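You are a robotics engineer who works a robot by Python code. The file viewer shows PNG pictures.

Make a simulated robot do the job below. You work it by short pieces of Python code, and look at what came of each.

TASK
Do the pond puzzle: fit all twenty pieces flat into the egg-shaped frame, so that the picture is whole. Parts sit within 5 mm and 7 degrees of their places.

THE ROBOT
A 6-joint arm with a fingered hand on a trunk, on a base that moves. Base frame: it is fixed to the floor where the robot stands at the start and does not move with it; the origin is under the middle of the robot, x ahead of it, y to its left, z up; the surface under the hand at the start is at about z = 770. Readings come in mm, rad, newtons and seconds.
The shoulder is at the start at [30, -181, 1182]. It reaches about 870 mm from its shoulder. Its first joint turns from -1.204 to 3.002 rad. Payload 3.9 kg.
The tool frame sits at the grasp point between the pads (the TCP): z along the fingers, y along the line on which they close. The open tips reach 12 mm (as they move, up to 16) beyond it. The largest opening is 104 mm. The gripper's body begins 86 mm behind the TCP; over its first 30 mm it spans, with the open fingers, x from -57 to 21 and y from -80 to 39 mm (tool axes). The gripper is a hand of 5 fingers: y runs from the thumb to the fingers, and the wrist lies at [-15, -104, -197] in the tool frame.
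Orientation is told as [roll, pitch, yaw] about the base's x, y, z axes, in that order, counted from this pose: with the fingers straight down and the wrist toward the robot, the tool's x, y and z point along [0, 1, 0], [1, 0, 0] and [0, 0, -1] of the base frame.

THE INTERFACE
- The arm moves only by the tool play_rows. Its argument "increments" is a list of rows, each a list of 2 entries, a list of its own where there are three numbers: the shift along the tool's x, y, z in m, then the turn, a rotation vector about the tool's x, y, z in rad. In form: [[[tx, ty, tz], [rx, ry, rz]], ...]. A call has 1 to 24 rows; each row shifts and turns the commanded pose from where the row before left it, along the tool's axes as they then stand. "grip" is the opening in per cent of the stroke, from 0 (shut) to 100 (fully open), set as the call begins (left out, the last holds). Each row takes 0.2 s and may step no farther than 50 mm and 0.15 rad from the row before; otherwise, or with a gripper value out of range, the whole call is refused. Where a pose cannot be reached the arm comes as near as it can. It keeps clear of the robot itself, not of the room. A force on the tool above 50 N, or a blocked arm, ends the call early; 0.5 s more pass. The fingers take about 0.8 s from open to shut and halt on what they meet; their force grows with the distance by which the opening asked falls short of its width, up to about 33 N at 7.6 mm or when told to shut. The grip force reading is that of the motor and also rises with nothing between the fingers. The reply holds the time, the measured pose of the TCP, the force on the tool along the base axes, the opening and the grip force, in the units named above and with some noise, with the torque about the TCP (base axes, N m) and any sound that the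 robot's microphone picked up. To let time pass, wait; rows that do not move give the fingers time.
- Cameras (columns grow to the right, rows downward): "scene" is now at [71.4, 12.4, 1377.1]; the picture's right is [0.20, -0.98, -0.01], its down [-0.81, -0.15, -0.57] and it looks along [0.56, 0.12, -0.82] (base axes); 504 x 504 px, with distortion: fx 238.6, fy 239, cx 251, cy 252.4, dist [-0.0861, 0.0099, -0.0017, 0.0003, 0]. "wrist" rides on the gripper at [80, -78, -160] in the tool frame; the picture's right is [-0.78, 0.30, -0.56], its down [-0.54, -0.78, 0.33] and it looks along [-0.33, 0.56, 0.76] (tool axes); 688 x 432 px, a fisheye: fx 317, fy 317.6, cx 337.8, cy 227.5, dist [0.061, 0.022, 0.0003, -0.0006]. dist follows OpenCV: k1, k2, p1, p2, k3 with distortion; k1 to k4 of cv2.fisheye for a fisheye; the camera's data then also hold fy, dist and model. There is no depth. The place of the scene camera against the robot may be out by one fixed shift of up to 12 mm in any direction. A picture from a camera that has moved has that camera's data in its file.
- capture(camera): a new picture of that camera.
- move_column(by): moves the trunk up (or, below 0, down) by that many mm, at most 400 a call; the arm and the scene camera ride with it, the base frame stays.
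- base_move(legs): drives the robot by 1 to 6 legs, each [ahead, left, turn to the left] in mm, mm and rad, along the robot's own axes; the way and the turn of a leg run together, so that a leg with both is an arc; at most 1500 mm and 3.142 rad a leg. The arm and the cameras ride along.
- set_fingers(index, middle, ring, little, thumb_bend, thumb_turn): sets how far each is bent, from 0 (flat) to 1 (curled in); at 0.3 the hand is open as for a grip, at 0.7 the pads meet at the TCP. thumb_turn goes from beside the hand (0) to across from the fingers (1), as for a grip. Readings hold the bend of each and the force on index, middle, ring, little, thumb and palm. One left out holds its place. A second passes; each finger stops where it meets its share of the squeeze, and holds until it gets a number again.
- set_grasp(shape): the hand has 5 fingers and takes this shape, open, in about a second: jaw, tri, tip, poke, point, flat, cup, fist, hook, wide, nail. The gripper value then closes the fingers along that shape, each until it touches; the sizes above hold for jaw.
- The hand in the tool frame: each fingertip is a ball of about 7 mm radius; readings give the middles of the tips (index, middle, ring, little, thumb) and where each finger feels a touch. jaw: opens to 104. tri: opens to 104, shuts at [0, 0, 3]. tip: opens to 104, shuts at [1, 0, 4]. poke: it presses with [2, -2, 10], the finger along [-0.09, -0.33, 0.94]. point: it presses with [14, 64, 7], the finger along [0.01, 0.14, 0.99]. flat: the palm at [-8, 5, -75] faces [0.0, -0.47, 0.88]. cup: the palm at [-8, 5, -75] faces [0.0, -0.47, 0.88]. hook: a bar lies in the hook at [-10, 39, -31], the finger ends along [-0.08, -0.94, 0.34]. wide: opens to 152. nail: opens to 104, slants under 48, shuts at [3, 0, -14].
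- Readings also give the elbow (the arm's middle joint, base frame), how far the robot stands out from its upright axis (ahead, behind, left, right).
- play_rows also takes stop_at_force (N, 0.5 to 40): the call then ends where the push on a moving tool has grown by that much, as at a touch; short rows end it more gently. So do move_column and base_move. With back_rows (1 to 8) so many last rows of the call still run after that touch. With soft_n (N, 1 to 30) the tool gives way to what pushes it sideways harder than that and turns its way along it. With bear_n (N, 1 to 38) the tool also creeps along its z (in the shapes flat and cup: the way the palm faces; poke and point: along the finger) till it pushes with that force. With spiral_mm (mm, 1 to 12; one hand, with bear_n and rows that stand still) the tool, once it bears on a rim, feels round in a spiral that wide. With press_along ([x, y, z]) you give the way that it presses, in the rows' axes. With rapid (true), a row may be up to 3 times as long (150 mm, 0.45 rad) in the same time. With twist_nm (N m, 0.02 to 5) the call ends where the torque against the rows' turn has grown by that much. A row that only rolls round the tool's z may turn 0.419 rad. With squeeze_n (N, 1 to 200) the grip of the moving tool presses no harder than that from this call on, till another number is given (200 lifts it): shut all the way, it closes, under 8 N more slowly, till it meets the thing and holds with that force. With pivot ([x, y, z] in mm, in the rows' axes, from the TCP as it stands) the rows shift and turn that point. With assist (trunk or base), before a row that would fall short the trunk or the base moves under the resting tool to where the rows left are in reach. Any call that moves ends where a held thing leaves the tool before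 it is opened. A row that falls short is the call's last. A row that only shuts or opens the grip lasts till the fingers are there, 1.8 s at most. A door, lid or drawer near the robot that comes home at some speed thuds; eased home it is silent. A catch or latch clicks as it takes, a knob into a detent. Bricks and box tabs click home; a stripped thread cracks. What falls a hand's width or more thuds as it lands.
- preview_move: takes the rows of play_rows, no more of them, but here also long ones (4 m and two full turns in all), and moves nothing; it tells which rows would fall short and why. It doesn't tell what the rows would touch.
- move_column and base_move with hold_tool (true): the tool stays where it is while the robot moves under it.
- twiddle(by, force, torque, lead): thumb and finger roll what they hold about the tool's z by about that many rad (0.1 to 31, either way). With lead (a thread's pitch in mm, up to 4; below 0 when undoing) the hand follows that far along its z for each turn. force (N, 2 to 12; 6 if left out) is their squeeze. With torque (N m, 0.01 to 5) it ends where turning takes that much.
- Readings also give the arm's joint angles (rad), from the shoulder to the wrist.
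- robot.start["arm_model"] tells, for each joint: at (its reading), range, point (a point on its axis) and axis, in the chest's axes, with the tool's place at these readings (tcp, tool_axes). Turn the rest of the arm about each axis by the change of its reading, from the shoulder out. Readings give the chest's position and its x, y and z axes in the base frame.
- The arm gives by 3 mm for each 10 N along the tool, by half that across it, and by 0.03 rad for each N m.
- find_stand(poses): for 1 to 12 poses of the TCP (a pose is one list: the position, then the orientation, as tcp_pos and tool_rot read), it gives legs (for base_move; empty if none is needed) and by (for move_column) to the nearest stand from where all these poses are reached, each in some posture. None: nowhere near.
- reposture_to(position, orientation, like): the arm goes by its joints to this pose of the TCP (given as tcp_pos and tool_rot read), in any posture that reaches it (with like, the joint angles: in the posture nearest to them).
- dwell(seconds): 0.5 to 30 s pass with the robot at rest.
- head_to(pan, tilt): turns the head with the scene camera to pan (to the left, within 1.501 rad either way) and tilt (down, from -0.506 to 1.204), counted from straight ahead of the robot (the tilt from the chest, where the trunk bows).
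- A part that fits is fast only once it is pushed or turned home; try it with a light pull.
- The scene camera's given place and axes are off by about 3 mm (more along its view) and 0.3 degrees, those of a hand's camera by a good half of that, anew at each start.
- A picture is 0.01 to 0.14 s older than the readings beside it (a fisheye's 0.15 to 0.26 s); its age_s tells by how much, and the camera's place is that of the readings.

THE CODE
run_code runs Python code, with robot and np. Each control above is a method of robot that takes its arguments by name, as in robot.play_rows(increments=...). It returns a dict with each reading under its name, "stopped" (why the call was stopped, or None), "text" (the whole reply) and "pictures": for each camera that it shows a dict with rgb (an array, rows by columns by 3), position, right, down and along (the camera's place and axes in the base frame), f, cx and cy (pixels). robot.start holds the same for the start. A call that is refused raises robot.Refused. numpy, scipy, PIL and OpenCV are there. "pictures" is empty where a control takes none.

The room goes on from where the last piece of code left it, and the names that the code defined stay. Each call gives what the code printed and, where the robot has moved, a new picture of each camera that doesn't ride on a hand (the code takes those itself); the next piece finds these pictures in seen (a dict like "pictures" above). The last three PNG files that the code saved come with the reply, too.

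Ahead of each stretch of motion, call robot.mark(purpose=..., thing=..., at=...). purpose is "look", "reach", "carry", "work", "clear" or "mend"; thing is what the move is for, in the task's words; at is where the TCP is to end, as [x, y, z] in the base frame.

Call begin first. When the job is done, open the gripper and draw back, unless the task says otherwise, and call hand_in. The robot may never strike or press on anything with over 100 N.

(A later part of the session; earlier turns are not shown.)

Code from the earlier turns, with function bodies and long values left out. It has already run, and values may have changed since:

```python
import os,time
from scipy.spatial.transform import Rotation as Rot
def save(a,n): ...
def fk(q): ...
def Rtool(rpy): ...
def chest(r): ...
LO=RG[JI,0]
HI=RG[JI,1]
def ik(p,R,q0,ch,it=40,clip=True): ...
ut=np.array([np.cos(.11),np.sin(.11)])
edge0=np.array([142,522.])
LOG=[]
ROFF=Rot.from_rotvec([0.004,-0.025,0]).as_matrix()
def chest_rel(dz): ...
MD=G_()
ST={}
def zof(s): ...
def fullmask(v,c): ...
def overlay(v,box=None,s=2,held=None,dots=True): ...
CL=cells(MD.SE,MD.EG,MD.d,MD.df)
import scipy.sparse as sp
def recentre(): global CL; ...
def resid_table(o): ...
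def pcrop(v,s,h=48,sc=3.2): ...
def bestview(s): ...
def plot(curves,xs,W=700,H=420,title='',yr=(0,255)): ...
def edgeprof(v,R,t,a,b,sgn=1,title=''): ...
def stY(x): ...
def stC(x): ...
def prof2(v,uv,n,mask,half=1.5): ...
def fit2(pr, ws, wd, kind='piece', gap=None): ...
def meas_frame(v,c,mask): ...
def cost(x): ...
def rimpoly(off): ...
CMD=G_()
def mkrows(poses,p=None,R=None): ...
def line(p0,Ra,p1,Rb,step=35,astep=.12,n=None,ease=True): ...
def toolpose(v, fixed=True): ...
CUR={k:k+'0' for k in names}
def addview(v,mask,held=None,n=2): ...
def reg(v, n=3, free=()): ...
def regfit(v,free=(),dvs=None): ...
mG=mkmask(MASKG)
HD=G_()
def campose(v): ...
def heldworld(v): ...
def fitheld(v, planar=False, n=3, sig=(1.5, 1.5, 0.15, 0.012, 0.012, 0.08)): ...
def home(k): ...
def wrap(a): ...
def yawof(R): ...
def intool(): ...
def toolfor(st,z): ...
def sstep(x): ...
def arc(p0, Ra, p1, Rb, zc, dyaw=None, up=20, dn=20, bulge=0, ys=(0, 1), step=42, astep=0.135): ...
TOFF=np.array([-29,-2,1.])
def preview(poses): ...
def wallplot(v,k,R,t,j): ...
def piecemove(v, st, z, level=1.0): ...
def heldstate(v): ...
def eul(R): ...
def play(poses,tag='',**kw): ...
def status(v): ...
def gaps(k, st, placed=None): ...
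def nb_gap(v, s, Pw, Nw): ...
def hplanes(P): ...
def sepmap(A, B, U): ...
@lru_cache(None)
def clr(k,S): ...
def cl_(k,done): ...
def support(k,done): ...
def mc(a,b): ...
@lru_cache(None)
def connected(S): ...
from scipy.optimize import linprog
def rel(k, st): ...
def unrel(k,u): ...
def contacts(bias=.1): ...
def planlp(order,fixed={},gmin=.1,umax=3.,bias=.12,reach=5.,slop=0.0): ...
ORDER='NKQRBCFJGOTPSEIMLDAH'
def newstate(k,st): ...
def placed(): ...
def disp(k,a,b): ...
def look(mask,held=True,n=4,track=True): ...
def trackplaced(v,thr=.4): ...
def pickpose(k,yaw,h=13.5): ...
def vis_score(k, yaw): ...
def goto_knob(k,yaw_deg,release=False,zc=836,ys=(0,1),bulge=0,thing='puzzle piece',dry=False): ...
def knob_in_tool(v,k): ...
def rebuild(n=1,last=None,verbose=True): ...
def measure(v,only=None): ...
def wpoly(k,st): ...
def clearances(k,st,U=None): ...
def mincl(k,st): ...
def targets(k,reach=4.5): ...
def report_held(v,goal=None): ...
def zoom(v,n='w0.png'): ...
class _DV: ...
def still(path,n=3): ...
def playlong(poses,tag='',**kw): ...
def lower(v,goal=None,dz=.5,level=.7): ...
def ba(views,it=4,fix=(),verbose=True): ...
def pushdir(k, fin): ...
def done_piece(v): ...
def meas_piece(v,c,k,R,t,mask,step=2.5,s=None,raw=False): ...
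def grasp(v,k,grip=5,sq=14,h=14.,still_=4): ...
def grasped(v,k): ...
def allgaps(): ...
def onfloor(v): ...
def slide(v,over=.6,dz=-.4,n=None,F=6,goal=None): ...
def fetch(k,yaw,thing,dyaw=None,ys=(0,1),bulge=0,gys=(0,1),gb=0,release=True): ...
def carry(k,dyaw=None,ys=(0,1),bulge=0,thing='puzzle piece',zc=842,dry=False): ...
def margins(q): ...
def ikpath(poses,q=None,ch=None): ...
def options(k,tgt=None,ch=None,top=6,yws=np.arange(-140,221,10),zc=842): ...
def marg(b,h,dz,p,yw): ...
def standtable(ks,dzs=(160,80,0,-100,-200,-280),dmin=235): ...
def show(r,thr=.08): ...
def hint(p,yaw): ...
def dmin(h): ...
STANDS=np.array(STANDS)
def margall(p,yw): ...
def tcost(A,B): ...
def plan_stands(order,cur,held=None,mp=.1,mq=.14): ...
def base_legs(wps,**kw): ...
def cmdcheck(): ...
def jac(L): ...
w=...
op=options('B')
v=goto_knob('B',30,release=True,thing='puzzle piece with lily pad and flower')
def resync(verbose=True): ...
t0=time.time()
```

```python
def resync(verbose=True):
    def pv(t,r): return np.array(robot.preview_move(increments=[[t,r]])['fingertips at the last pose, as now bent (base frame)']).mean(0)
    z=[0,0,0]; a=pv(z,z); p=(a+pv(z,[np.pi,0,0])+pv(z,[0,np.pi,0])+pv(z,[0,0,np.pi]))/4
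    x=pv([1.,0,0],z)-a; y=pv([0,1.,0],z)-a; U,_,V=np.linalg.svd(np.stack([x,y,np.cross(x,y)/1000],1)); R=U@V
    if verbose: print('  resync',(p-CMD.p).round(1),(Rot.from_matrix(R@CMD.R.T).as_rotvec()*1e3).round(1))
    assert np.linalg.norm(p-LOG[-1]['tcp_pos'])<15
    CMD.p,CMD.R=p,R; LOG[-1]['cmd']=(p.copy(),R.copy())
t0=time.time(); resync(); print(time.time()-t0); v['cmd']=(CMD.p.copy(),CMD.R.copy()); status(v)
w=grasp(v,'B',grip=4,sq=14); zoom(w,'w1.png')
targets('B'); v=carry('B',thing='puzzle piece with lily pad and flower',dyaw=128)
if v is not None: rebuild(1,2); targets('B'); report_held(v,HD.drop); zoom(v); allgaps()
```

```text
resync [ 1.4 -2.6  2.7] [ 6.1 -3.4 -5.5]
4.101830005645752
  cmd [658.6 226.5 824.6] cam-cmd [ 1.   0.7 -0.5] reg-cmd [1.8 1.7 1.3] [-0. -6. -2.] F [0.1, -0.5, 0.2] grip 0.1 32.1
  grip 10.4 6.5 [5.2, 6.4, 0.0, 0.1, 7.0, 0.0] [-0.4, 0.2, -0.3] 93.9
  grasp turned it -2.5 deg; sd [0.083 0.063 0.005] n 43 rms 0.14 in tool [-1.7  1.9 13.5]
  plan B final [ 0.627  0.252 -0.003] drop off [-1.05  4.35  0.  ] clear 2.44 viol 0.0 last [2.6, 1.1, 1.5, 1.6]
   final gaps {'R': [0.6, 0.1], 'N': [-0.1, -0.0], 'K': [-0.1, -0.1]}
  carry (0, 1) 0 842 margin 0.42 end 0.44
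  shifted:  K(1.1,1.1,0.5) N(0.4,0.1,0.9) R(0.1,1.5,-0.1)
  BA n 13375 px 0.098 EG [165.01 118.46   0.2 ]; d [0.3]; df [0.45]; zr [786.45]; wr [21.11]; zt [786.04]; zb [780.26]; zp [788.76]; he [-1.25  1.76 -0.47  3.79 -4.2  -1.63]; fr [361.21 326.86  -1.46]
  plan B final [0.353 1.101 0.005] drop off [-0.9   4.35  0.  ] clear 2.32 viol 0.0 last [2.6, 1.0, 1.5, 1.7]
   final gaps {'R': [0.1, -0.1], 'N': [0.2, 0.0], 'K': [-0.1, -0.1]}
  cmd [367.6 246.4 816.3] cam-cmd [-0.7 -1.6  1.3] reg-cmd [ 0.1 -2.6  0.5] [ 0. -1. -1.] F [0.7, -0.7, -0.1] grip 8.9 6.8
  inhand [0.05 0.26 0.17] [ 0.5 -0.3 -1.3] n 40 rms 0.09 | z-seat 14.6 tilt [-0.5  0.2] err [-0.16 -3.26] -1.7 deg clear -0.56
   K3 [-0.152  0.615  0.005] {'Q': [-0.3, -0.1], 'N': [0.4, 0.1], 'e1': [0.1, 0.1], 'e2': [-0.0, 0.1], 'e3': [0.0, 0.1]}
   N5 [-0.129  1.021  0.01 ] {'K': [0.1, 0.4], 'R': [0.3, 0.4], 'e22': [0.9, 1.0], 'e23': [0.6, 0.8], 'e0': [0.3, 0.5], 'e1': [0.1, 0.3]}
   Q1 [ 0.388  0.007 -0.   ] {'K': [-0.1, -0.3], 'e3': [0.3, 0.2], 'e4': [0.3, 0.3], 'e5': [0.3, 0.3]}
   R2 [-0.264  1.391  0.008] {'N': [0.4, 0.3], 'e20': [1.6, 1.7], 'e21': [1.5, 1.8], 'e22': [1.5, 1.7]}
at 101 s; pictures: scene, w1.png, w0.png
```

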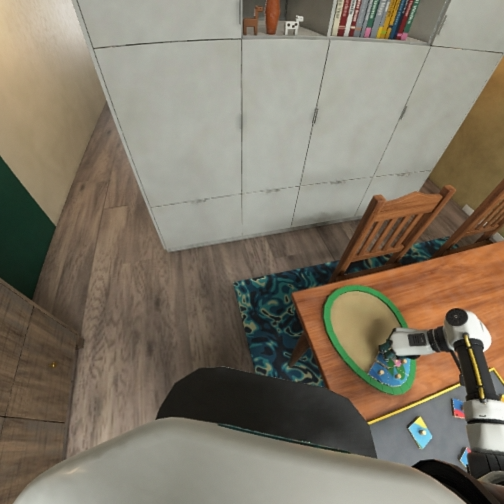

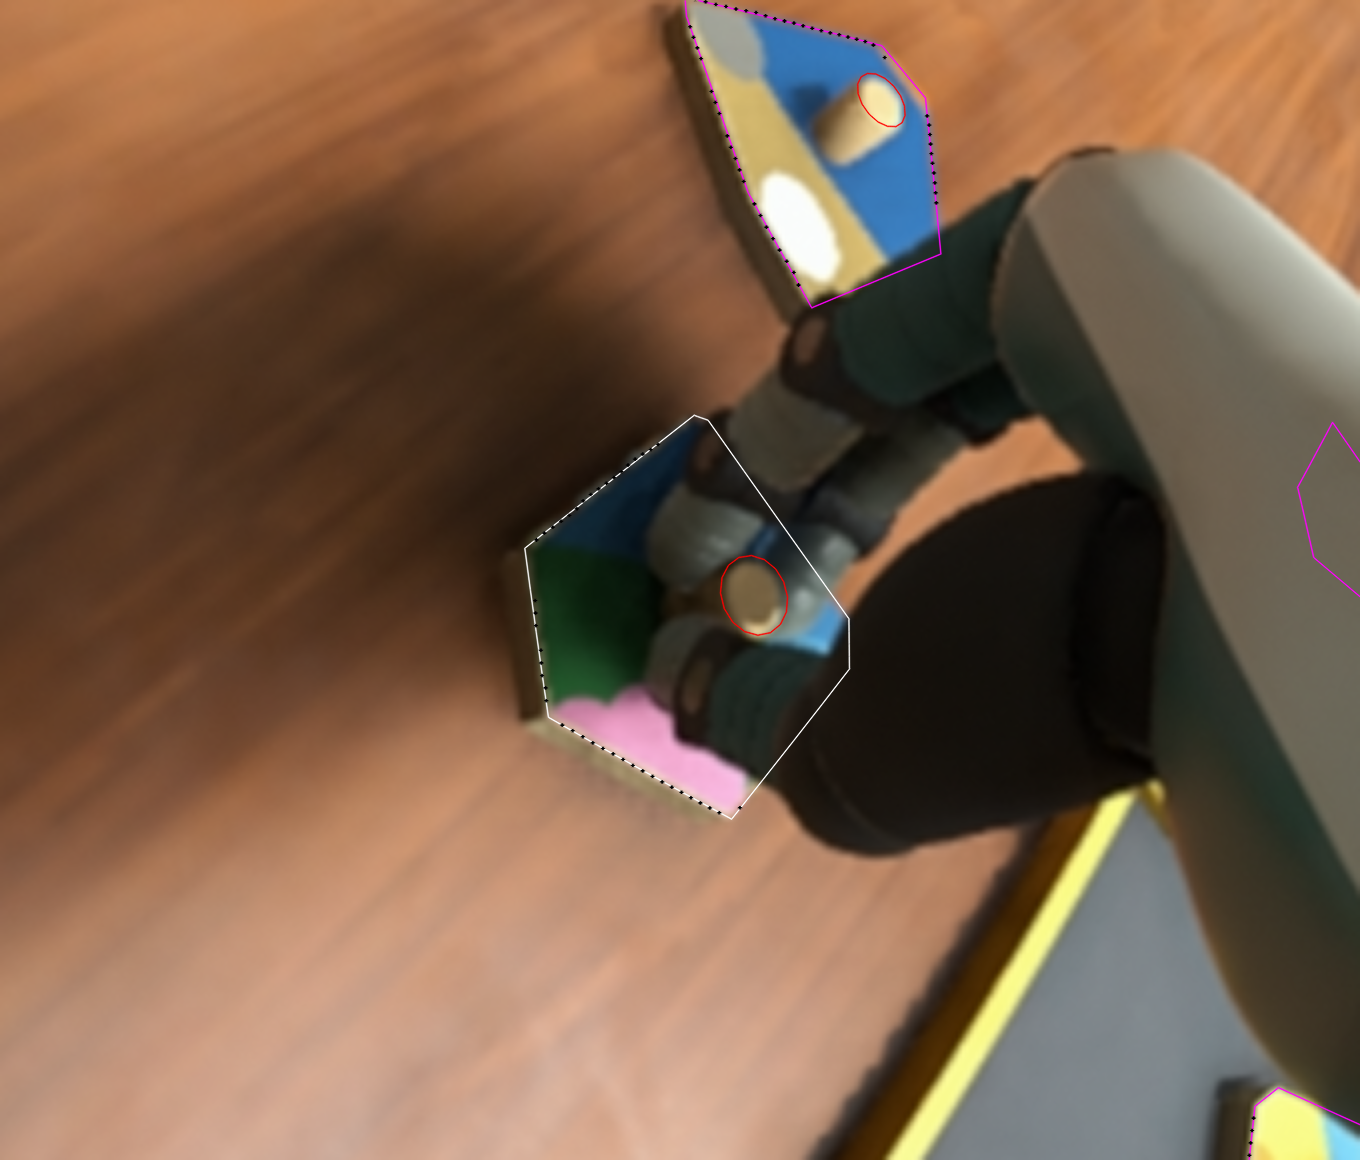

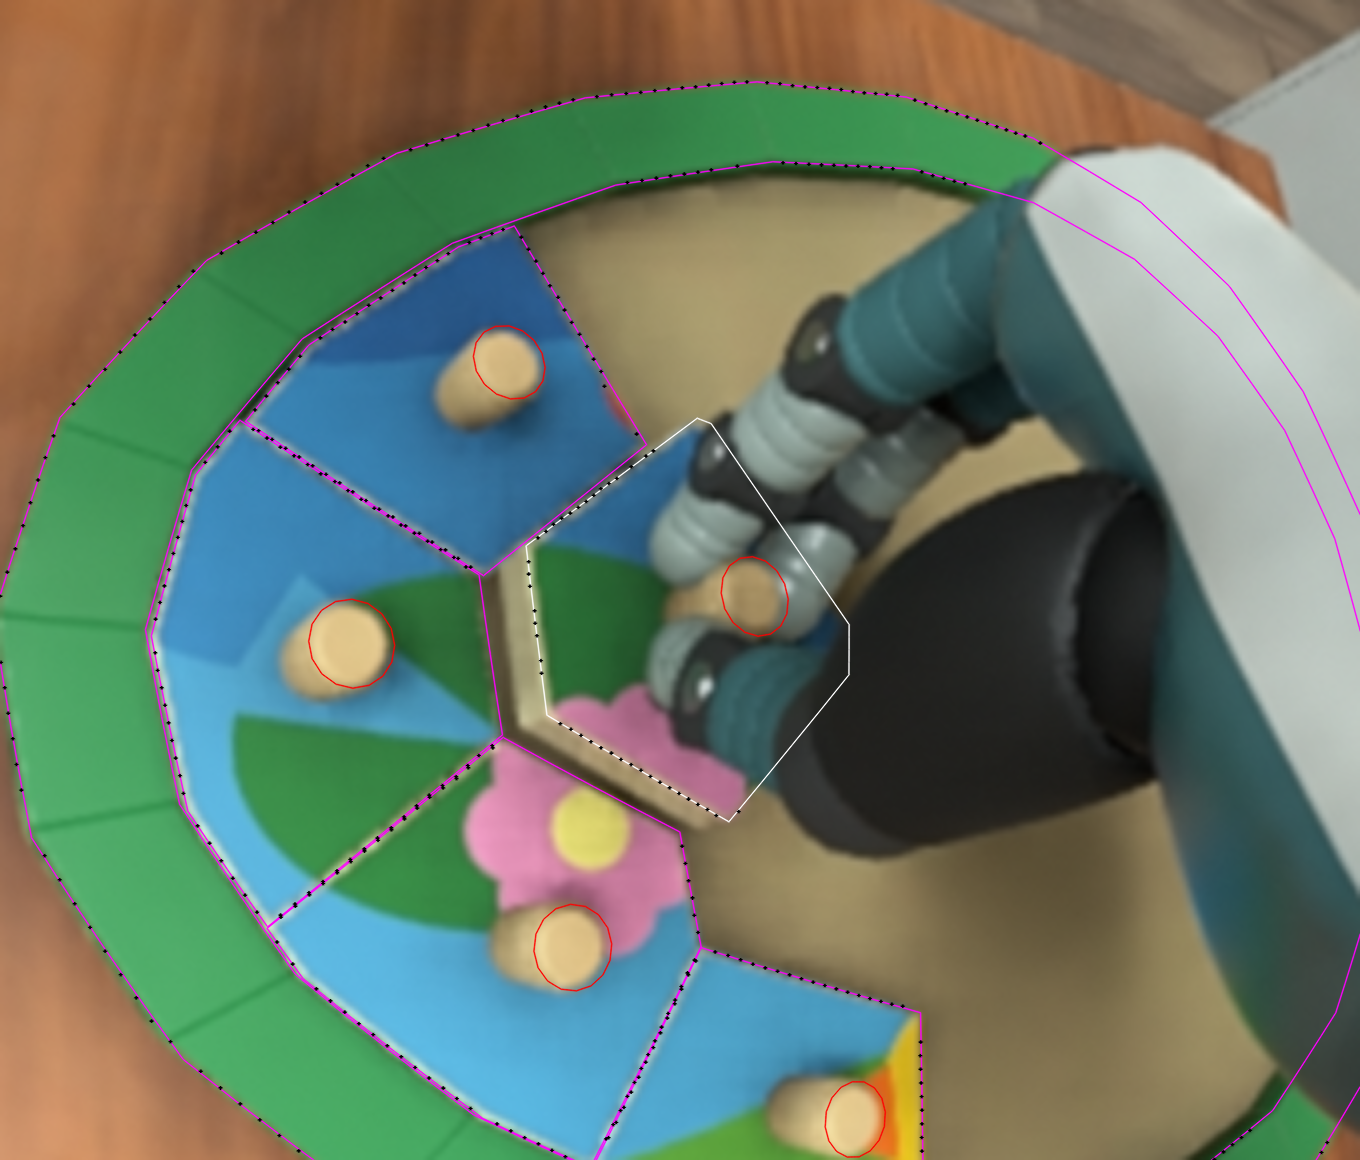

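```python
def planlp(order,fixed={},gmin=.1,umax=3.,bias=.05,reach=5.,loose=None):
    ks=list(order); n=len(ks); ui={k:3*i for i,k in enumerate(ks)}; wi={k:3*n+3*i for i,k in enumerate(ks)}; ci={k:6*n+i for i,k in enumerate(ks)}; si={k:7*n+i for i,k in enumerate(ks)}
    CT_=contacts(bias); nv=8*n+3*n+len(CT_); A=[];b=[]; cost=np.zeros(nv)
    def add(d,rhs):
        r=np.zeros(nv)
        for i,v in d:
            v=np.atleast_1d(v); r[i:i+len(v)]+=v
        A.append(r); b.append(rhs)
    for m,(k,o,rk,ro,g0) in enumerate(CT_):
        old=k in fixed and (o is None or o in fixed)
        if old and loose is None: continue
        cost[11*n+m]=200
        add([(ui[k],rk),(11*n+m,-1)]+([(ui[o],-ro)] if o else []),g0-gmin)
        if old: continue
        if o is None or ks.index(o)<ks.index(k): add([(wi[k],rk),(ci[k],1)]+([(ui[o],-ro)] if o else []),g0)
        else: add([(wi[o],-ro),(ci[o],1),(ui[k],rk)],g0)
    bounds=[(None,None)]*(8*n)+[(0,None)]*(nv-8*n)
    for i,k in enumerate(ks):
        for a in np.arange(12)*np.pi/6:
            dd=[np.cos(a),np.sin(a)]
            if k not in fixed or loose is not None: add([(ui[k],dd)],umax)
            add([(wi[k],dd),(ui[k],-np.array(dd))],reach)
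        bounds[ui[k]+2]=(-.035,.035)
        for sg in(1,-1):
            add([(wi[k]+2,sg),(ui[k]+2,-sg)],.02)
            for j,sc in enumerate((1,1,30)):
                add([(ui[k]+j,sg*sc),(8*n+3*i+j,-1)],sg*sc*fixed[k][j] if k in fixed else 0); cost[8*n+3*i+j]=(loose or 0) if k in fixed else (.05,.05,.3)[j]
        if k in fixed:
            if loose is None:
                for j in range(3): bounds[ui[k]+j]=(fixed[k][j],)*2
        else:
            wgt=1 if i>=n-3 else .4
            for sl_,c0 in((10,0),(5,5),(2,9.5),(.6,12.3),(0,14.1)): add([(si[k],1),(ci[k],-sl_)],c0)
            cost[si[k]]=-wgt
    s=linprog(cost,A_ub=sp.csr_matrix(np.array(A)),b_ub=b,bounds=bounds,method='highs'); x=s.x
    return {k:(x[ui[k]:ui[k]+3],x[wi[k]:wi[k]+3],x[ci[k]]) for k in ks},s.fun,x[11*n:].max()
def targets(k,reach=5.,loose=.02,cap=3.2):
    done=[x for x in ORDER if CUR[x] and CUR[x][1]!='0' and x!=k]; order=done+[k]+[x for x in ORDER if x not in done and x!=k]; fx={x:rel(x,ST[CUR[x]]) for x in done}
    p0,_,viol=planlp(order,fx,gmin=.0); p_,_,_=planlp(order,fx,gmin=.05,loose=loose); HD.plan=p_
    fin=unrel(k,p_[k][0]); c0=unrel(k,p0[k][0]); uu=np.arange(-reach,reach+.01,.15); U=np.array([(a,b) for a in uu for b in uu if a*a+b*b<=reach**2]); best=None
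    for dt in np.arange(-.025,.026,.005):
        st=np.r_[c0[:2],fin[2]+dt]; c=np.min(list(clearances(k,st,U).values()),0); sc=np.minimum(c,cap)-.04*np.linalg.norm(U,axis=1)-abs(dt)*6; j=sc.argmax()
        if best is None or sc[j]>best[0]: best=(sc[j],st+np.r_[U[j],0],c[j])
    print('  plan',k,'final',p_[k][0].round(3),'(as they lie',p0[k][0].round(3),') drop off',(best[1]-fin).round(3),'clear',round(best[2],2),'viol',round(viol,2),'last',[float(round(p0[x][2],1)) for x in order[-3:]],[float(round(p_[x][2],1)) for x in order[-3:]])
    HD.fin,HD.drop=fin,best[1]
    P=CL[k][0]; n,_=hplanes(wpoly(k,fin)); g=gaps(k,fin); print('   final gaps',g)
def lower(v,goal=None,dz=0,level=.6,two=None):
    goal=HD.drop if goal is None else goal; st,z,_=heldstate(v); big=disp(HD.k,st,goal)>2+.6*mincl(HD.k,goal)
    pa,Ra=piecemove(v,goal,min(z,MD.zp+12.),level); pb,Rb=piecemove(v,goal,MD.zp+dz,level)
    n=max(1,int(np.ceil(max(np.linalg.norm(pa-CMD.p)/3,np.linalg.norm(Rot.from_matrix(Ra@CMD.R.T).as_rotvec())/.04))))
    if two or (big and two is None):
        play(still(line(CMD.p,CMD.R,pa,Ra,n=n)),'align'); v=look(mG); report_held(v,goal); return lower(v,goal,dz,0,False)
    r=play(still(line(CMD.p,CMD.R,pa,Ra,n=n)+line(pa,Ra,pb,Rb,n=3,ease=False)),'lower',stop_at_force=2.5)
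    if r['stopped']: resync(False)
    v=look(mG); report_held(v,goal); return v
def slide(v,over=.6,dz=0,n=None,F=5,goal=None):
    k=HD.k; goal=(HD.fin+np.r_[pushdir(k,HD.fin)*over,0]) if goal is None else goal
    if heldstate(v)[1]<MD.zp+.3: onfloor(v)
    pb,Rb=piecemove(v,goal,MD.zp+dz,level=.5); n=n or max(1,int(np.ceil(np.linalg.norm(pb-CMD.p)/2)))
    r=play(still(line(CMD.p,CMD.R,pb,Rb,n=n,ease=False)),'slide',stop_at_force=F)
    if r['stopped']: resync(False)
    v=look(mG); st,z=report_held(v,HD.fin); st=onfloor(v); print('   flat: err',(st-HD.fin)[:2].round(2),np.degrees(wrap(st[2]-HD.fin[2])).round(1),'gaps',gaps(k,st)); return v
targets('B'); v=lower(v); zoom(v,'w1.png')
if heldstate(v)[1]<MD.zp+2.5: v=slide(v,over=.6); zoom(v); allgaps()
```

```text
plan B final [ 1.007  0.284 -0.   ] (as they lie [0.323 1.098 0.005] ) drop off [-0.216  5.669  0.005] clear 2.58 viol 0.0 last [1.0, 1.4, 1.6] [1.1, 1.5, 1.6]
   final gaps {'R': [-0.9, -1.2], 'N': [-0.3, -0.6], 'K': [0.4, 0.3]}
  cmd [367.8 250.3 813.7] cam-cmd [ 0.8 -1.7  0.7] reg-cmd [ 1.  -2.1  1.1] [-1. -2.  0.] F [0.3, -0.3, -1.0] grip 8.6 6.6
  inhand [0.13 0.36 0.16] [ 0.3 -0.5  0.2] n 46 rms 0.06 | z-seat 12.6 tilt [-0.2  0.4] err [1.1  0.36] 1.5 deg clear 1.24
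  cmd [366.7 249.9 801.1] cam-cmd [-1.6 -1.6  1.8] reg-cmd [ 0.7 -2.1  1.6] [-2.  2. -4.] F [0.1, -0.5, -0.1] grip 7.2 6.9
  inhand [0.31 0.36 0.32] [-0.4 -1.5  0.5] n 47 rms 0.09 | z-seat 0.7 tilt [0.7 1.6] err [-0.56 -0.32] 0.1 deg clear 2.18
  shifted:  R(-0.0,-0.7,-0.5)
  cmd [367.5 243.6 800.4] cam-cmd [-0.2 -0.5  1.3] reg-cmd [ 0.8 -0.9  1.8] [-4.  2.  4.] F [0.1, 1.6, 2.5] grip 9.7 6.4
  inhand [-0.09  0.66  0.1 ] [-0.9 -1.4 -0.4] n 46 rms 0.18 | z-seat -0.1 tilt [0.9 0.8] err [0.5 0.9] -0.5 deg clear -0.03
   flat: err [0.55 0.95] -0.8 gaps {'R': [0.8, 0.3], 'N': [0.7, 0.0], 'K': [0.5, -0.2]}
   K3 [-0.152  0.615  0.005] {'Q': [-0.3, -0.1], 'N': [0.4, 0.1], 'e1': [0.1, 0.1], 'e2': [-0.0, 0.1], 'e3': [0.0, 0.1]}
   N5 [-0.129  1.021  0.01 ] {'K': [0.1, 0.4], 'R': [-0.1, 0.5], 'e22': [0.9, 1.0], 'e23': [0.6, 0.8], 'e0': [0.3, 0.5], 'e1': [0.1, 0.3]}
   Q1 [ 0.388  0.007 -0.   ] {'K': [-0.1, -0.3], 'e3': [0.3, 0.2], 'e4': [0.3, 0.3], 'e5': [0.3, 0.3]}
   R3 [ 0.411  1.273 -0.002] {'N': [0.5, -0.1], 'e20': [1.4, 1.4], 'e21': [1.2, 1.1], 'e22': [0.8, 0.8]}
at 106 s; pictures: scene, w1.png, w0.png
```

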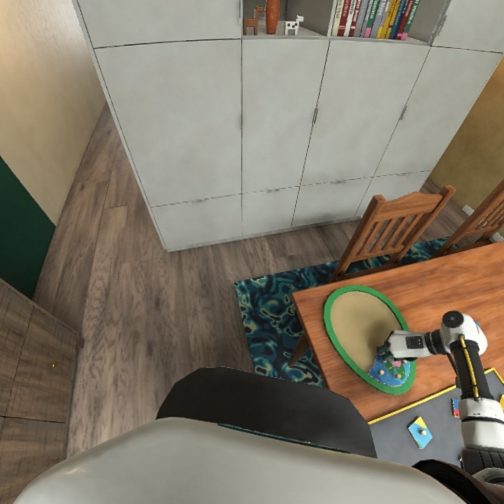

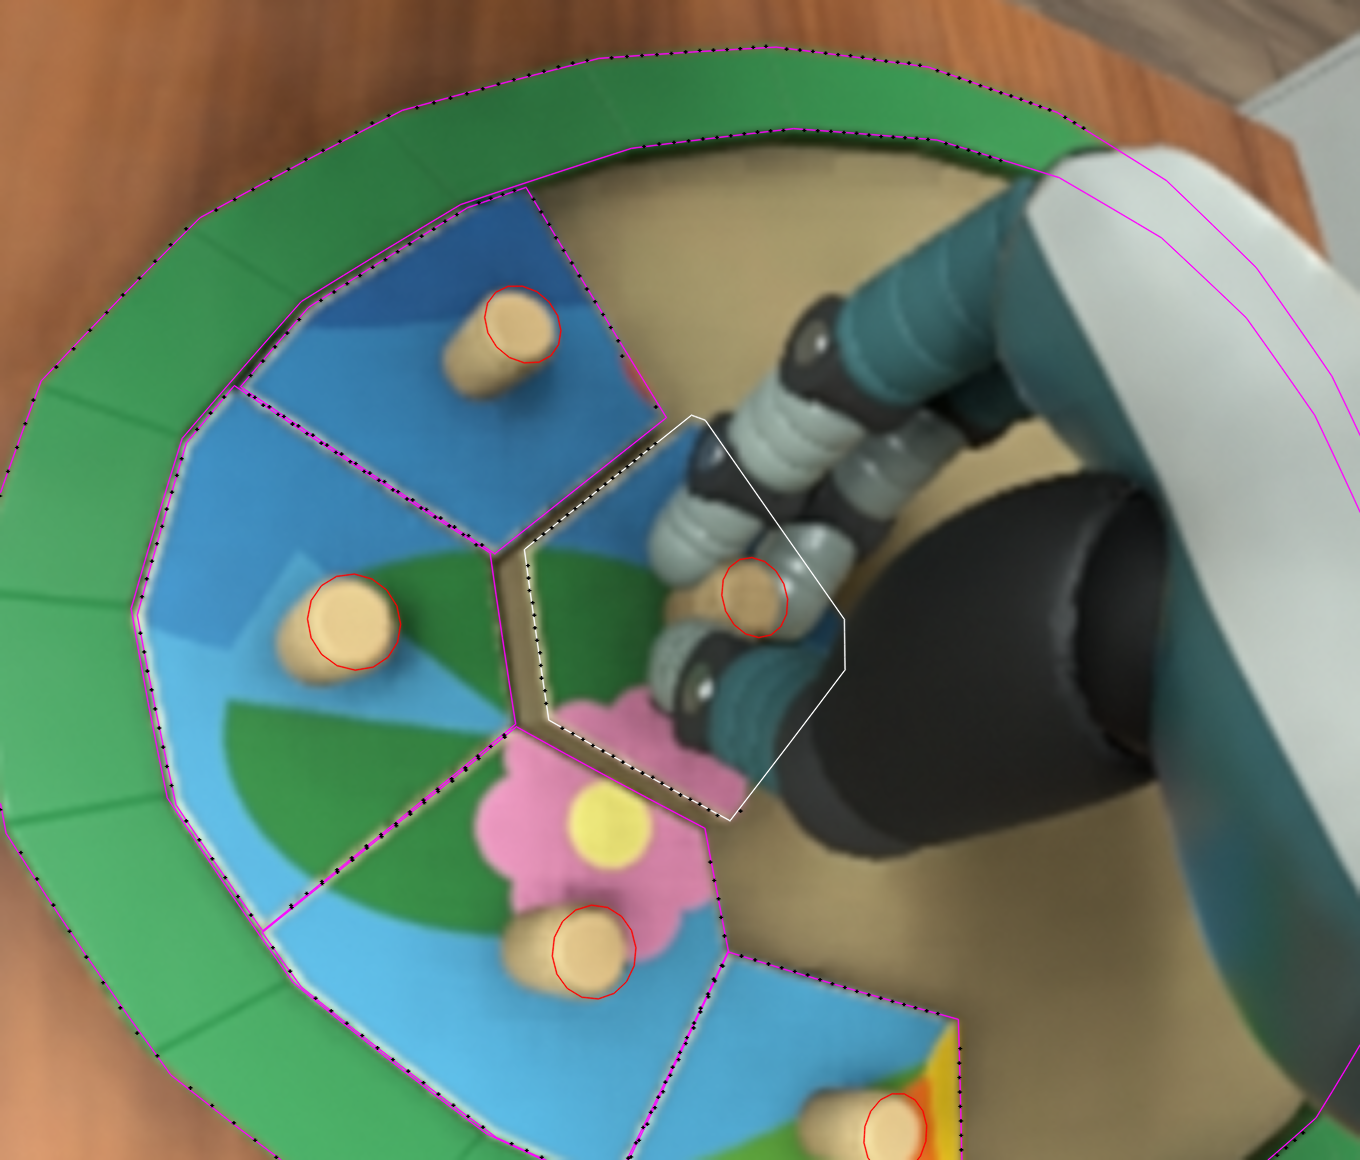

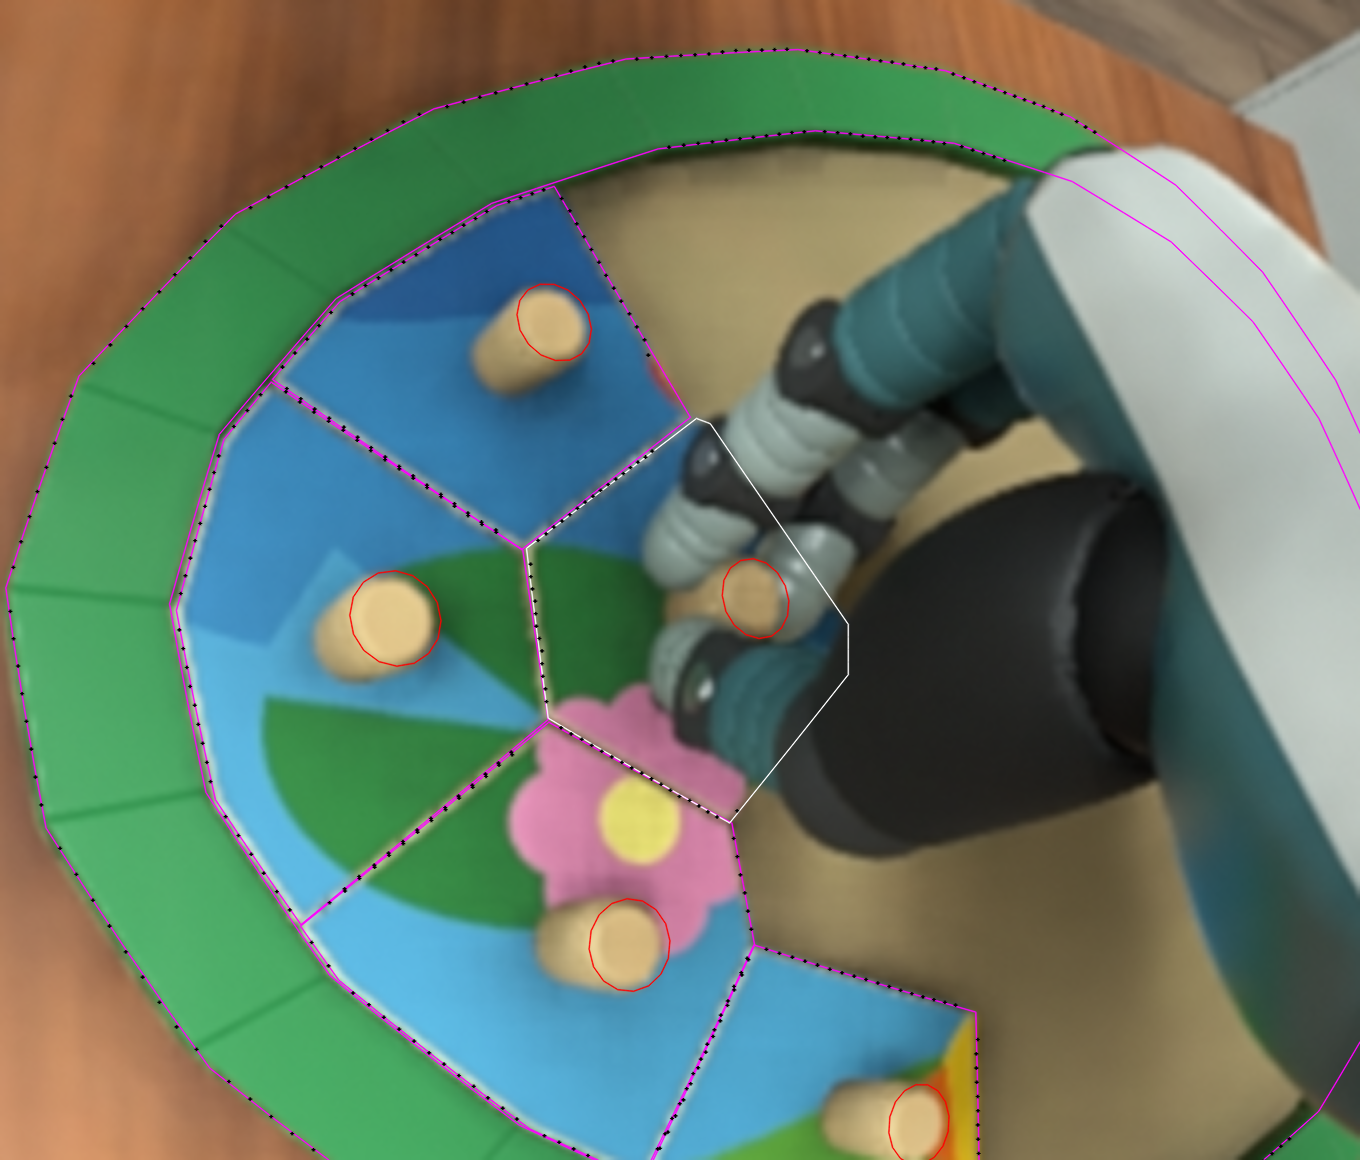

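```python
import inspect
allgaps(); status(v)
```

```text
   K3 [-0.152  0.615  0.005] {'Q': [-0.3, -0.1], 'N': [0.4, 0.1], 'e1': [0.1, 0.1], 'e2': [-0.0, 0.1], 'e3': [0.0, 0.1]}
   N5 [-0.129  1.021  0.01 ] {'K': [0.1, 0.4], 'R': [-0.1, 0.5], 'e22': [0.9, 1.0], 'e23': [0.6, 0.8], 'e0': [0.3, 0.5], 'e1': [0.1, 0.3]}
   Q1 [ 0.388  0.007 -0.   ] {'K': [-0.1, -0.3], 'e3': [0.3, 0.2], 'e4': [0.3, 0.3], 'e5': [0.3, 0.3]}
   R3 [ 0.411  1.273 -0.002] {'N': [0.5, -0.1], 'e20': [1.4, 1.4], 'e21': [1.2, 1.1], 'e22': [0.8, 0.8]}
  cmd [367.5 243.6 800.4] cam-cmd [-0.2 -0.5  1.3] reg-cmd [ 0.8 -0.9  1.8] [-4.  2.  4.] F [0.1, 1.6, 2.5] grip 9.7 6.4
at 106 s; pictures: none, as the robot has not moved
```

```python
zoom(v); save(overlay(v),'w1.png'); targets('B'); st=heldstate(v)[0]; print(rel('B',st),gaps('B',st),pushdir('B',HD.fin)); print(ST['C0'],CUR)
import matplotlib
```

```text
plan B final [ 1.007  0.284 -0.   ] (as they lie [ 0.358  0.976 -0.   ] ) drop off [-0.634  5.471  0.   ] clear 2.82 viol 0.0 last [1.0, 1.5, 1.6] [1.1, 1.5, 1.6]
   final gaps {'R': [-0.6, -0.5], 'N': [-0.3, -0.6], 'K': [0.4, 0.3]}
[ 0.121  0.932 -0.014] {'R': [0.8, 0.3], 'N': [0.7, 0.0], 'K': [0.5, -0.2]} [ 0.252 -1.193]
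[862.908 122.533  -3.824] {'A': 'A0', 'B': None, 'C': 'C0', 'D': 'D0', 'E': 'E0', 'F': 'F0', 'G': 'G0', 'H': 'H0', 'I': 'I0', 'J': 'J0', 'K': 'K3', 'L': 'L0', 'M': 'M0', 'N': 'N5', 'O': 'O0', 'P': 'P0', 'Q': 'Q1', 'R': 'R3', 'S': 'S0', 'T': 'T0'}
Traceback (most recent call last):
  File "code78", line 2, in <module>
    import matplotlib
ModuleNotFoundError: No module named 'matplotlib'
at 106 s; pictures: w0.png, w1.png
```

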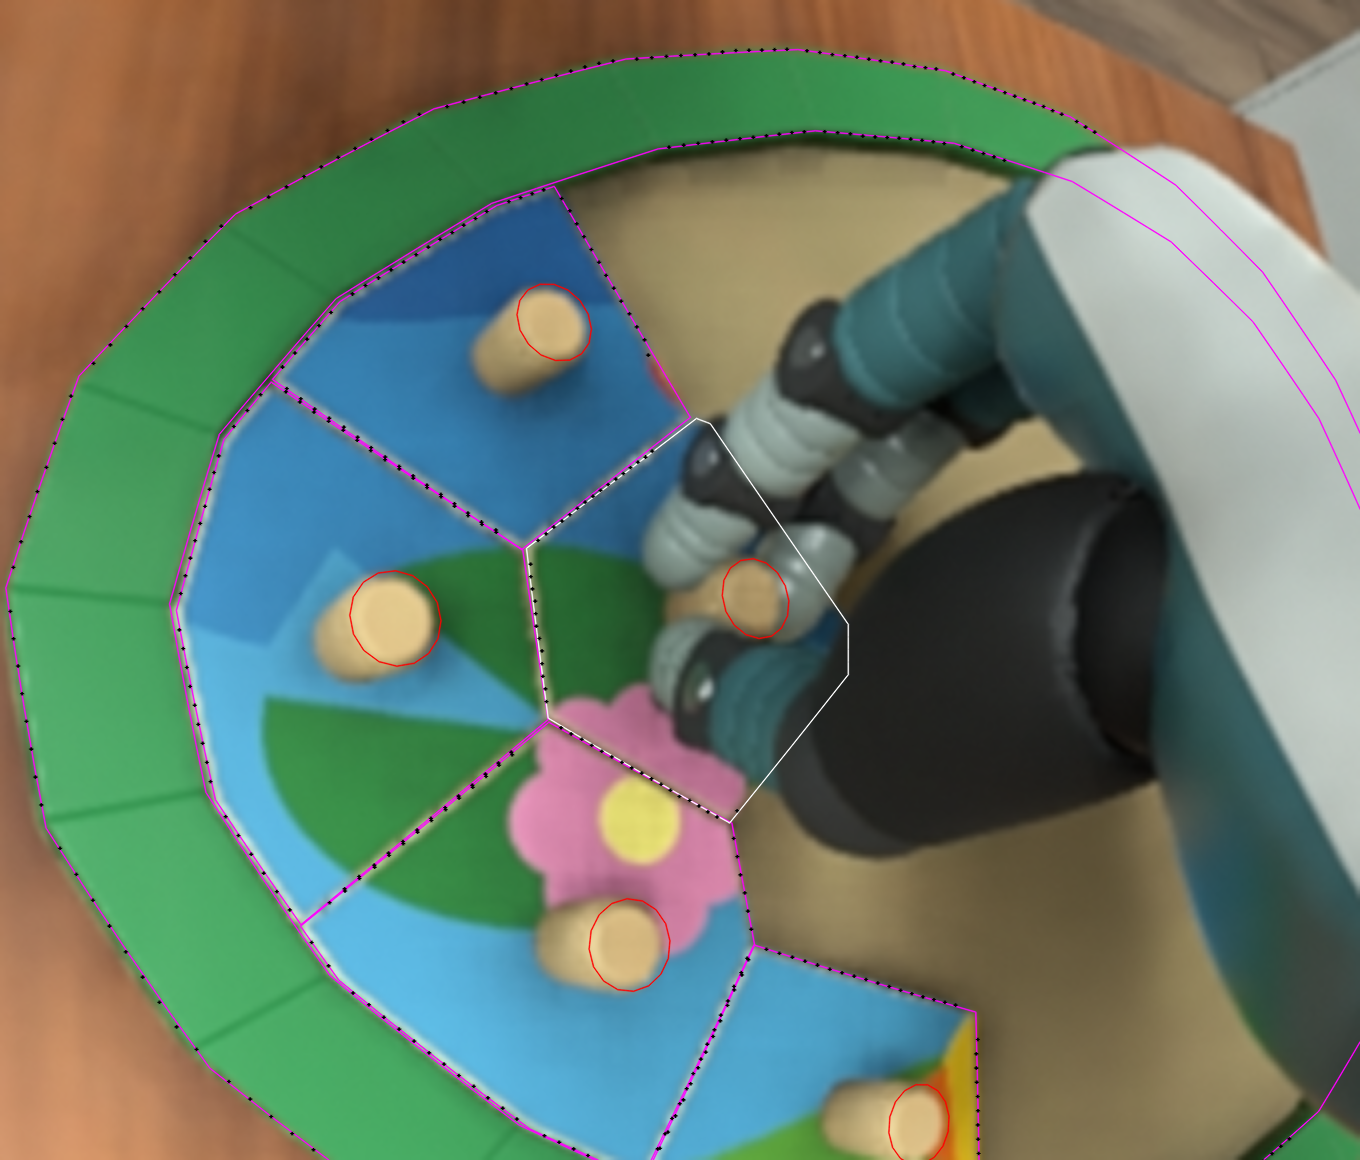

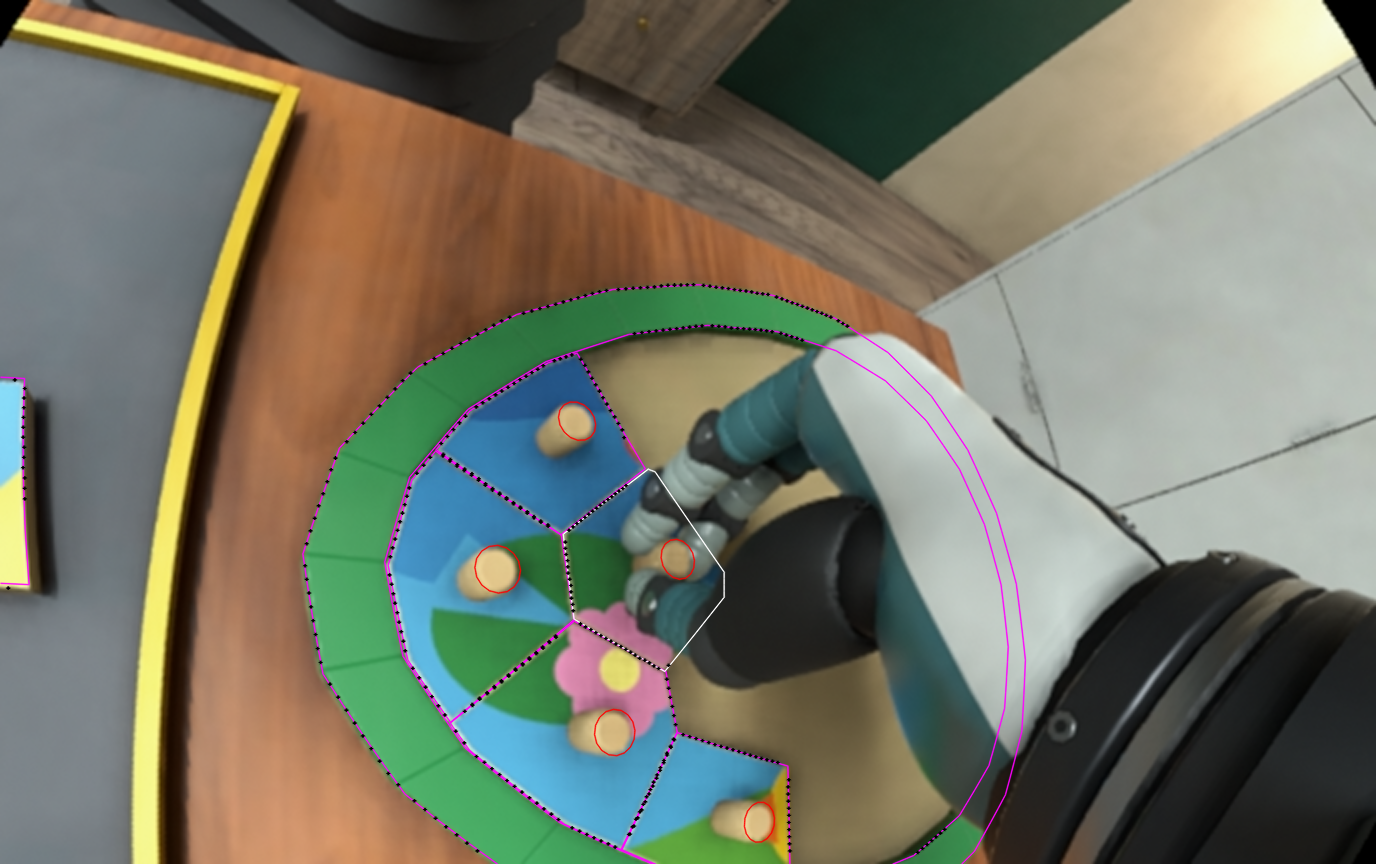

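```python
print(LOG[-1].keys())
for L in LOG[-16:]:
    print(L.get('tag'),L['time'],L['tcp_pos'],np.round(np.degrees(yawof(Rtool(L['tool_rot'])))),L['robot x, y, heading'],[L[k] for k in L if 'elbow' in k],chest(L)[0].round(),np.round(L['joint angles'],2))
print(np.unique(STANDS[:,2]),np.unique(STANDS[:,3]))
```

```text
dict_keys(['stopped', 'time', 'tcp_pos', 'tool_rot', 'contact_force', 'mean force', 'moment', 'opening', 'grip_force', 'shape', 'bend', 'finger forces', 'fingertips', 'touch', 'joint angles', 'elbow', "joints allow a turn about the tool's z of", 'trunk travel left (down, up)', 'robot x, y, heading', 'stands out', 'chest position', 'chest axes', 'head pan, tilt', 'stops so far', 'tag', 'cmd'])
close 71.8 [301.6, -79.8, 798.1] 100.0 [-34.6, -15.7, 0.783] [[172.6, -391.1, 1135.5]] [ -81.  -36. 1346.] [-0.68  0.74  0.    2.01  1.16 -0.78 -0.96]
lift 72.8 [309.1, -78.4, 842.3] 100.0 [-34.6, -15.8, 0.783] [[222.0, -414.1, 1193.9]] [ -80.  -36. 1346.] [-0.78  0.97  0.    2.14  1.18 -0.64 -0.77]
base 75.3 [275.4, 156.1, 843.1] 126.0 [-54.7, 62.0, 1.233] [[343.9, -184.7, 1192.1]] [ -95.   25. 1347.] [-0.78  0.98  0.    2.14  1.17 -0.64 -0.76]
carry 78.9 [323.4, 217.1, 817.9] 88.0 [-54.7, 62.0, 1.233] [[250.7, -165.5, 1094.1]] [ -96.   24. 1346.] [-0.56  0.57  0.    1.99  0.57 -0.73 -0.11]
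lower 81.0 [332.6, 212.1, 802.1] 81.0 [-54.7, 62.0, 1.233] [[237.4, -164.0, 1089.0]] [ -96.   24. 1346.] [-0.56  0.54  0.    1.93  0.5  -0.66 -0.01]
slide 82.5 [329.7, 208.5, 800.4] 83.0 [-54.7, 62.0, 1.233] [[242.0, -166.6, 1093.0]] [ -96.   24. 1346.] [-0.58  0.55  0.    1.93  0.54 -0.64 -0.05]
slide 84.0 [331.4, 205.3, 801.2] 85.0 [-54.7, 62.0, 1.233] [[250.8, -169.9, 1096.4]] [ -96.   25. 1346.] [-0.58  0.58  0.    1.93  0.59 -0.63 -0.09]
open 85.3 [333.6, 205.3, 800.7] 85.0 [-54.7, 62.0, 1.233] [[248.1, -168.7, 1098.0]] [ -96.   24. 1346.] [-0.58  0.58  0.    1.92  0.59 -0.63 -0.09]
reach 89.7 [657.8, 227.7, 826.1] 29.0 [-54.7, 62.0, 1.233] [[343.4, 10.9, 1101.5]] [ -95.   26. 1346.] [ 0.17  0.7   0.    0.95  0.43 -0.68  0.49]
down 91.0 [653.3, 229.4, 794.5] 29.0 [-54.7, 62.0, 1.233] [[336.5, 29.4, 1094.1]] [ -95.   26. 1346.] [ 0.24  0.64  0.    0.8   0.41 -0.59  0.43]
close 93.9 [655.9, 229.1, 793.5] 29.0 [-54.7, 62.0, 1.233] [[334.5, 33.8, 1097.8]] [ -95.   26. 1346.] [ 0.24  0.64  0.    0.78  0.42 -0.58  0.42]
carry 97.9 [486.8, 238.8, 841.3] 106.0 [-54.7, 62.0, 1.233] [[362.0, -78.5, 1142.5]] [ -94.   25. 1347.] [-0.17  0.92  0.    1.46  1.48 -0.89 -0.94]
carry 100.8 [367.9, 245.1, 816.0] 160.0 [-54.7, 62.0, 1.233] [[320.4, -22.8, 1079.1]] [ -95.   26. 1347.] [ 0.02  0.64  0.    1.47  1.31 -1.56 -1.65]
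align 101.9 [369.3, 249.5, 814.0] 162.0 [-54.7, 62.0, 1.233] [[314.0, -7.7, 1077.0]] [ -95.   26. 1347.] [ 0.05  0.62  0.    1.42  1.29 -1.59 -1.69]
lower 103.8 [368.2, 248.9, 801.5] 160.0 [-54.7, 62.0, 1.233] [[308.7, -6.1, 1074.2]] [ -95.   26. 1347.] [ 0.06  0.6   0.    1.39  1.28 -1.57 -1.7 ]
slide 105.8 [368.5, 244.8, 800.5] 160.0 [-54.7, 62.0, 1.233] [[311.9, -14.0, 1074.7]] [ -95.   26. 1347.] [ 0.03  0.62  0.    1.4   1.3  -1.54 -1.7 ]
[0.33 0.48 0.63 0.78 0.93 1.08 1.23 1.38 1.53] [-190. -100.    0.   80.  160.]
at 106 s; pictures: none, as the robot has not moved
```

```python
def chest_at(b,dz):
    p,R=chest_rel(dz); Rz=Rot.from_rotvec([0,0,b[2]]).as_matrix(); return Rz@p+np.r_[b[:2],0],Rz@R
bb=np.array(LOG[-1]['robot x, y, heading']); print(chest_at(bb,160),chest(LOG[-1]))
def solve(p,R,ch,q0=None):
    c2=(ch[0]+ch[1]@TOFF,ch[1]@ROFF); q,e=ik(p,R,np.array([0.17,0.7,0.95,0.43,-0.68,0.49]) if q0 is None else q0,c2,it=60,clip=False)
    pts=fk(q)[2]@c2[1].T+c2[0]; return q,(margins(q)[0] if e<1e-3 else -9),pts[2]
for dz in(160,80,0,-100,-150,-190):
    ch=chest_at(bb,dz)
    for yw in(-30,-10,10,30):
        p,R=pickpose('C',np.radians(yw)); q,m,el=solve(p,R,ch); p2,_=pickpose('C',np.radians(yw),42); q2,m2,el2=solve(p2,R,ch)
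        print(dz,yw,q.round(2),round(m,2),el.round(),round(m2,2))
```

```text
(array([ -87.672,   25.462, 1346.   ]), array([[ 0.331, -0.943, -0.023],
       [ 0.943,  0.332, -0.005],
       [ 0.012, -0.02 ,  1.   ]])) (array([ -95.2,   25.8, 1346.9]), array([[ 0.331, -0.944, -0.023],
       [ 0.944,  0.331, -0.005],
       [ 0.013, -0.02 ,  1.   ]]))
160 -30 [ 0.68  0.64  0.15  0.11 -0.84  0.97] -9 [ 348.  120. 1168.] -9
160 -10 [ 0.65  0.67  0.15  0.27 -0.66  0.63] -9 [ 353.  108. 1166.] -9
160 10 [ 0.63  0.7   0.15  0.56 -0.56  0.17] -9 [ 359.   98. 1170.] -9
160 30 [ 0.65  0.76  0.15  1.1  -0.74 -0.57] -9 [ 370.   89. 1183.] -9
80 -30 [ 0.79  0.71  0.18  0.08 -0.92  0.93] -9 [ 372.  126. 1112.] -9
80 -10 [ 0.79  0.75  0.15  0.27 -0.74  0.56] -9 [ 378.  118. 1118.] -9
80 10 [ 0.78  0.8   0.15  0.61 -0.7   0.03] -9 [ 385.  106. 1124.] -9
80 30 [ 0.69  0.86  0.24  1.04 -0.89 -0.5 ] -9 [ 391.   80. 1121.] -9
0 -30 [ 0.77  0.8   0.46  0.16 -1.11  0.91] -9 [ 388.  110. 1036.] -9
0 -10 [ 0.8   0.86  0.4   0.33 -0.92  0.56] -9 [ 398.  101. 1050.] -9
0 10 [ 0.75  0.92  0.43  0.64 -0.88  0.09] -9 [ 404.   82. 1055.] -9
0 30 [ 0.65  0.97  0.53  1.05 -1.02 -0.38] -9 [ 407.   56. 1053.] -9
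-100 -30 [ 1.13  0.89  0.3  -0.01 -1.11  0.84] -9 [ 417.  138. 1006.] -9
-100 -10 [ 1.13  0.96  0.27  0.18 -0.96  0.48] -9 [ 424.  119. 1016.] -9
-100 10 [ 1.05  1.03  0.37  0.52 -0.98  0.03] -9 [ 429.   94. 1012.] -9
-100 30 [ 0.99  1.07  0.45  0.87 -1.13 -0.46] -9 [ 431.   78. 1013.] -9
-150 -30 [ 1.65  0.91 -0.19 -0.39 -0.9   0.83] -9 [ 425.  155. 1057.] -9
-150 -10 [ 1.63  0.98 -0.15 -0.18 -0.81  0.44] -9 [ 432.  132. 1054.] -9
-150 10 [ 1.42  1.04  0.12  0.28 -0.96 -0.06] -9 [ 437.  115. 1019.] -9
-150 30 [ 1.41  1.06  0.17  0.56 -1.15 -0.57] -9 [ 438.  107. 1020.] -9
-190 -30 [ 1.55  0.94  0.07 -0.29 -1.11  0.77] -9 [430. 154. 993.] -9
-190 -10 [-1.23  2.1   0.31  2.68 -0.79  0.54] -9 [ 438.  122. 1000.] -9
-190 10 [-1.21  2.07  0.22  3.03 -0.79 -0.08] -9 [ 441.  110. 1001.] -9
-190 30 [-1.2   2.06  0.12  3.4  -0.93 -0.72] -9 [ 441.  108. 1002.] -9
at 106 s; pictures: none, as the robot has not moved
```

```python
for q2 in(0,.15,.25,.4,.55,.7):
    t,Rt,pts,axs=fk([.5,.7,q2,0,-.8,0]); print(q2,np.linalg.norm(pts[4]-pts[1]).round(1),np.linalg.norm(pts[4]-pts[0]).round(1),(Rt.T@(pts[4]-t)).round(1),(Rt.T@(pts[5]-t)).round(1))
print(pts.round(),LO,HI)
def solveb(p,R,ch):
    best=None
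    for q0 in([0.17,0.7,0.95,0.43,-0.68,0.49],[.9,.9,.7,.2,-1.,.5],[1.3,1.,.6,.1,-1.1,.4]):
        r=solve(p,R,ch,np.array(q0))
        if best is None or r[1]>best[1]: best=r
    return best
for b in([-54.7,62,1.233],[-51,70,1.23],[-40,60,1.4],[-40,60,1.55],[-45,100,1.4],[-48,140,1.3],[-30,-10,1.55],[-30,-10,1.75]):
  for dz in(-100,-190):
    ch=chest_at(b,dz); o=[]
    for yw in(-30,-20,-10,0,10,20,30):
        p,R=pickpose('C',np.radians(yw)); o.append(round(float(solveb(p,R,ch)[1]),2))
    print(b,dz,'d',round((edge0-b[:2])@ut),o)
for yw in(-10,10):
    p,R=pickpose('C',np.radians(yw)); print(robot.find_stand(poses=[[*map(float,p),0,0,float(np.radians(yw))]])['text'][:400])
```

```text
0 637.0 688.6 [ -15.  -104.4 -197.3] [ -15.   -71.3 -153.3]
0.15 639.7 691.2 [ -15.  -104.4 -197.3] [ -15.   -71.3 -153.3]
0.25 639.5 690.8 [ -15.  -104.4 -197.3] [ -15.   -71.3 -153.3]
0.4 636.3 687.1 [ -15.  -104.4 -197.3] [ -15.   -71.3 -153.3]
0.55 629.5 679.8 [ -15.  -104.4 -197.3] [ -15.   -71.3 -153.3]
0.7 619.2 668.7 [ -15.  -104.4 -197.3] [ -15.   -71.3 -153.3]
[[  69. -108.   -3.]
 [  69. -178.   -3.]
 [ 212. -392. -214.]
 [ 280. -452. -259.]
 [ 435. -601. -269.]
 [ 449. -637. -309.]] [-1.152 -0.401  0.035 -2.862 -2.007 -3.002] [2.967 2.566 2.513 2.862 2.007 3.002]
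[-54.7, 62, 1.233] -100 d 246 [-9.0, -9.0, -9.0, -9.0, -9.0, -9.0, -9.0]
[-54.7, 62, 1.233] -190 d 246 [-9.0, -9.0, -9.0, -9.0, -9.0, -9.0, -9.0]
[-51, 70, 1.23] -100 d 241 [-9.0, -9.0, -9.0, -9.0, -9.0, -9.0, -9.0]
[-51, 70, 1.23] -190 d 241 [-9.0, -9.0, 0.17, 0.17, -9.0, -9.0, -9.0]
[-40, 60, 1.4] -100 d 232 [-9.0, -9.0, 0.22, 0.29, 0.26, -9.0, -9.0]
[-40, 60, 1.4] -190 d 232 [0.3, -9.0, -9.0, -9.0, -9.0, -9.0, -9.0]
[-40, 60, 1.55] -100 d 232 [-9.0, 0.24, -9.0, -9.0, -9.0, -9.0, -9.0]
[-40, 60, 1.55] -190 d 232 [0.02, -9.0, -9.0, -9.0, -9.0, -9.0, -9.0]
[-45, 100, 1.4] -100 d 232 [-9.0, -9.0, 0.23, 0.26, 0.12, -9.0, -9.0]
[-45, 100, 1.4] -190 d 232 [0.28, -9.0, -9.0, -9.0, -9.0, -9.0, -9.0]
[-48, 140, 1.3] -100 d 231 [-9.0, -9.0, -9.0, -9.0, -9.0, -9.0, -9.0]
[-48, 140, 1.3] -190 d 231 [0.27, 0.34, -9.0, -9.0, -9.0, -9.0, -9.0]
[-30, -10, 1.55] -100 d 229 [-9.0, -9.0, -9.0, -0.88, 0.04, 0.2, -9.0]
[-30, -10, 1.55] -190 d 229 [0.26, -9.0, -9.0, -9.0, -9.0, -9.0, -9.0]
[-30, -10, 1.75] -100 d 229 [-9.0, 0.08, -9.0, -9.0, -1.47, -9.0, -9.0]
[-30, -10, 1.75] -190 d 229 [-9.0, -9.0, -9.0, -9.0, -9.0, -9.0, -9.0]
legs: [[0.0, -75.0, 0.0], [0.0, 0.0, -0.262]]
by: -300.0
legs: [[0.0, -75.0, 0.0], [0.0, 0.0, -0.262]]
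by: -300.0
at 106 s; pictures: scene
```

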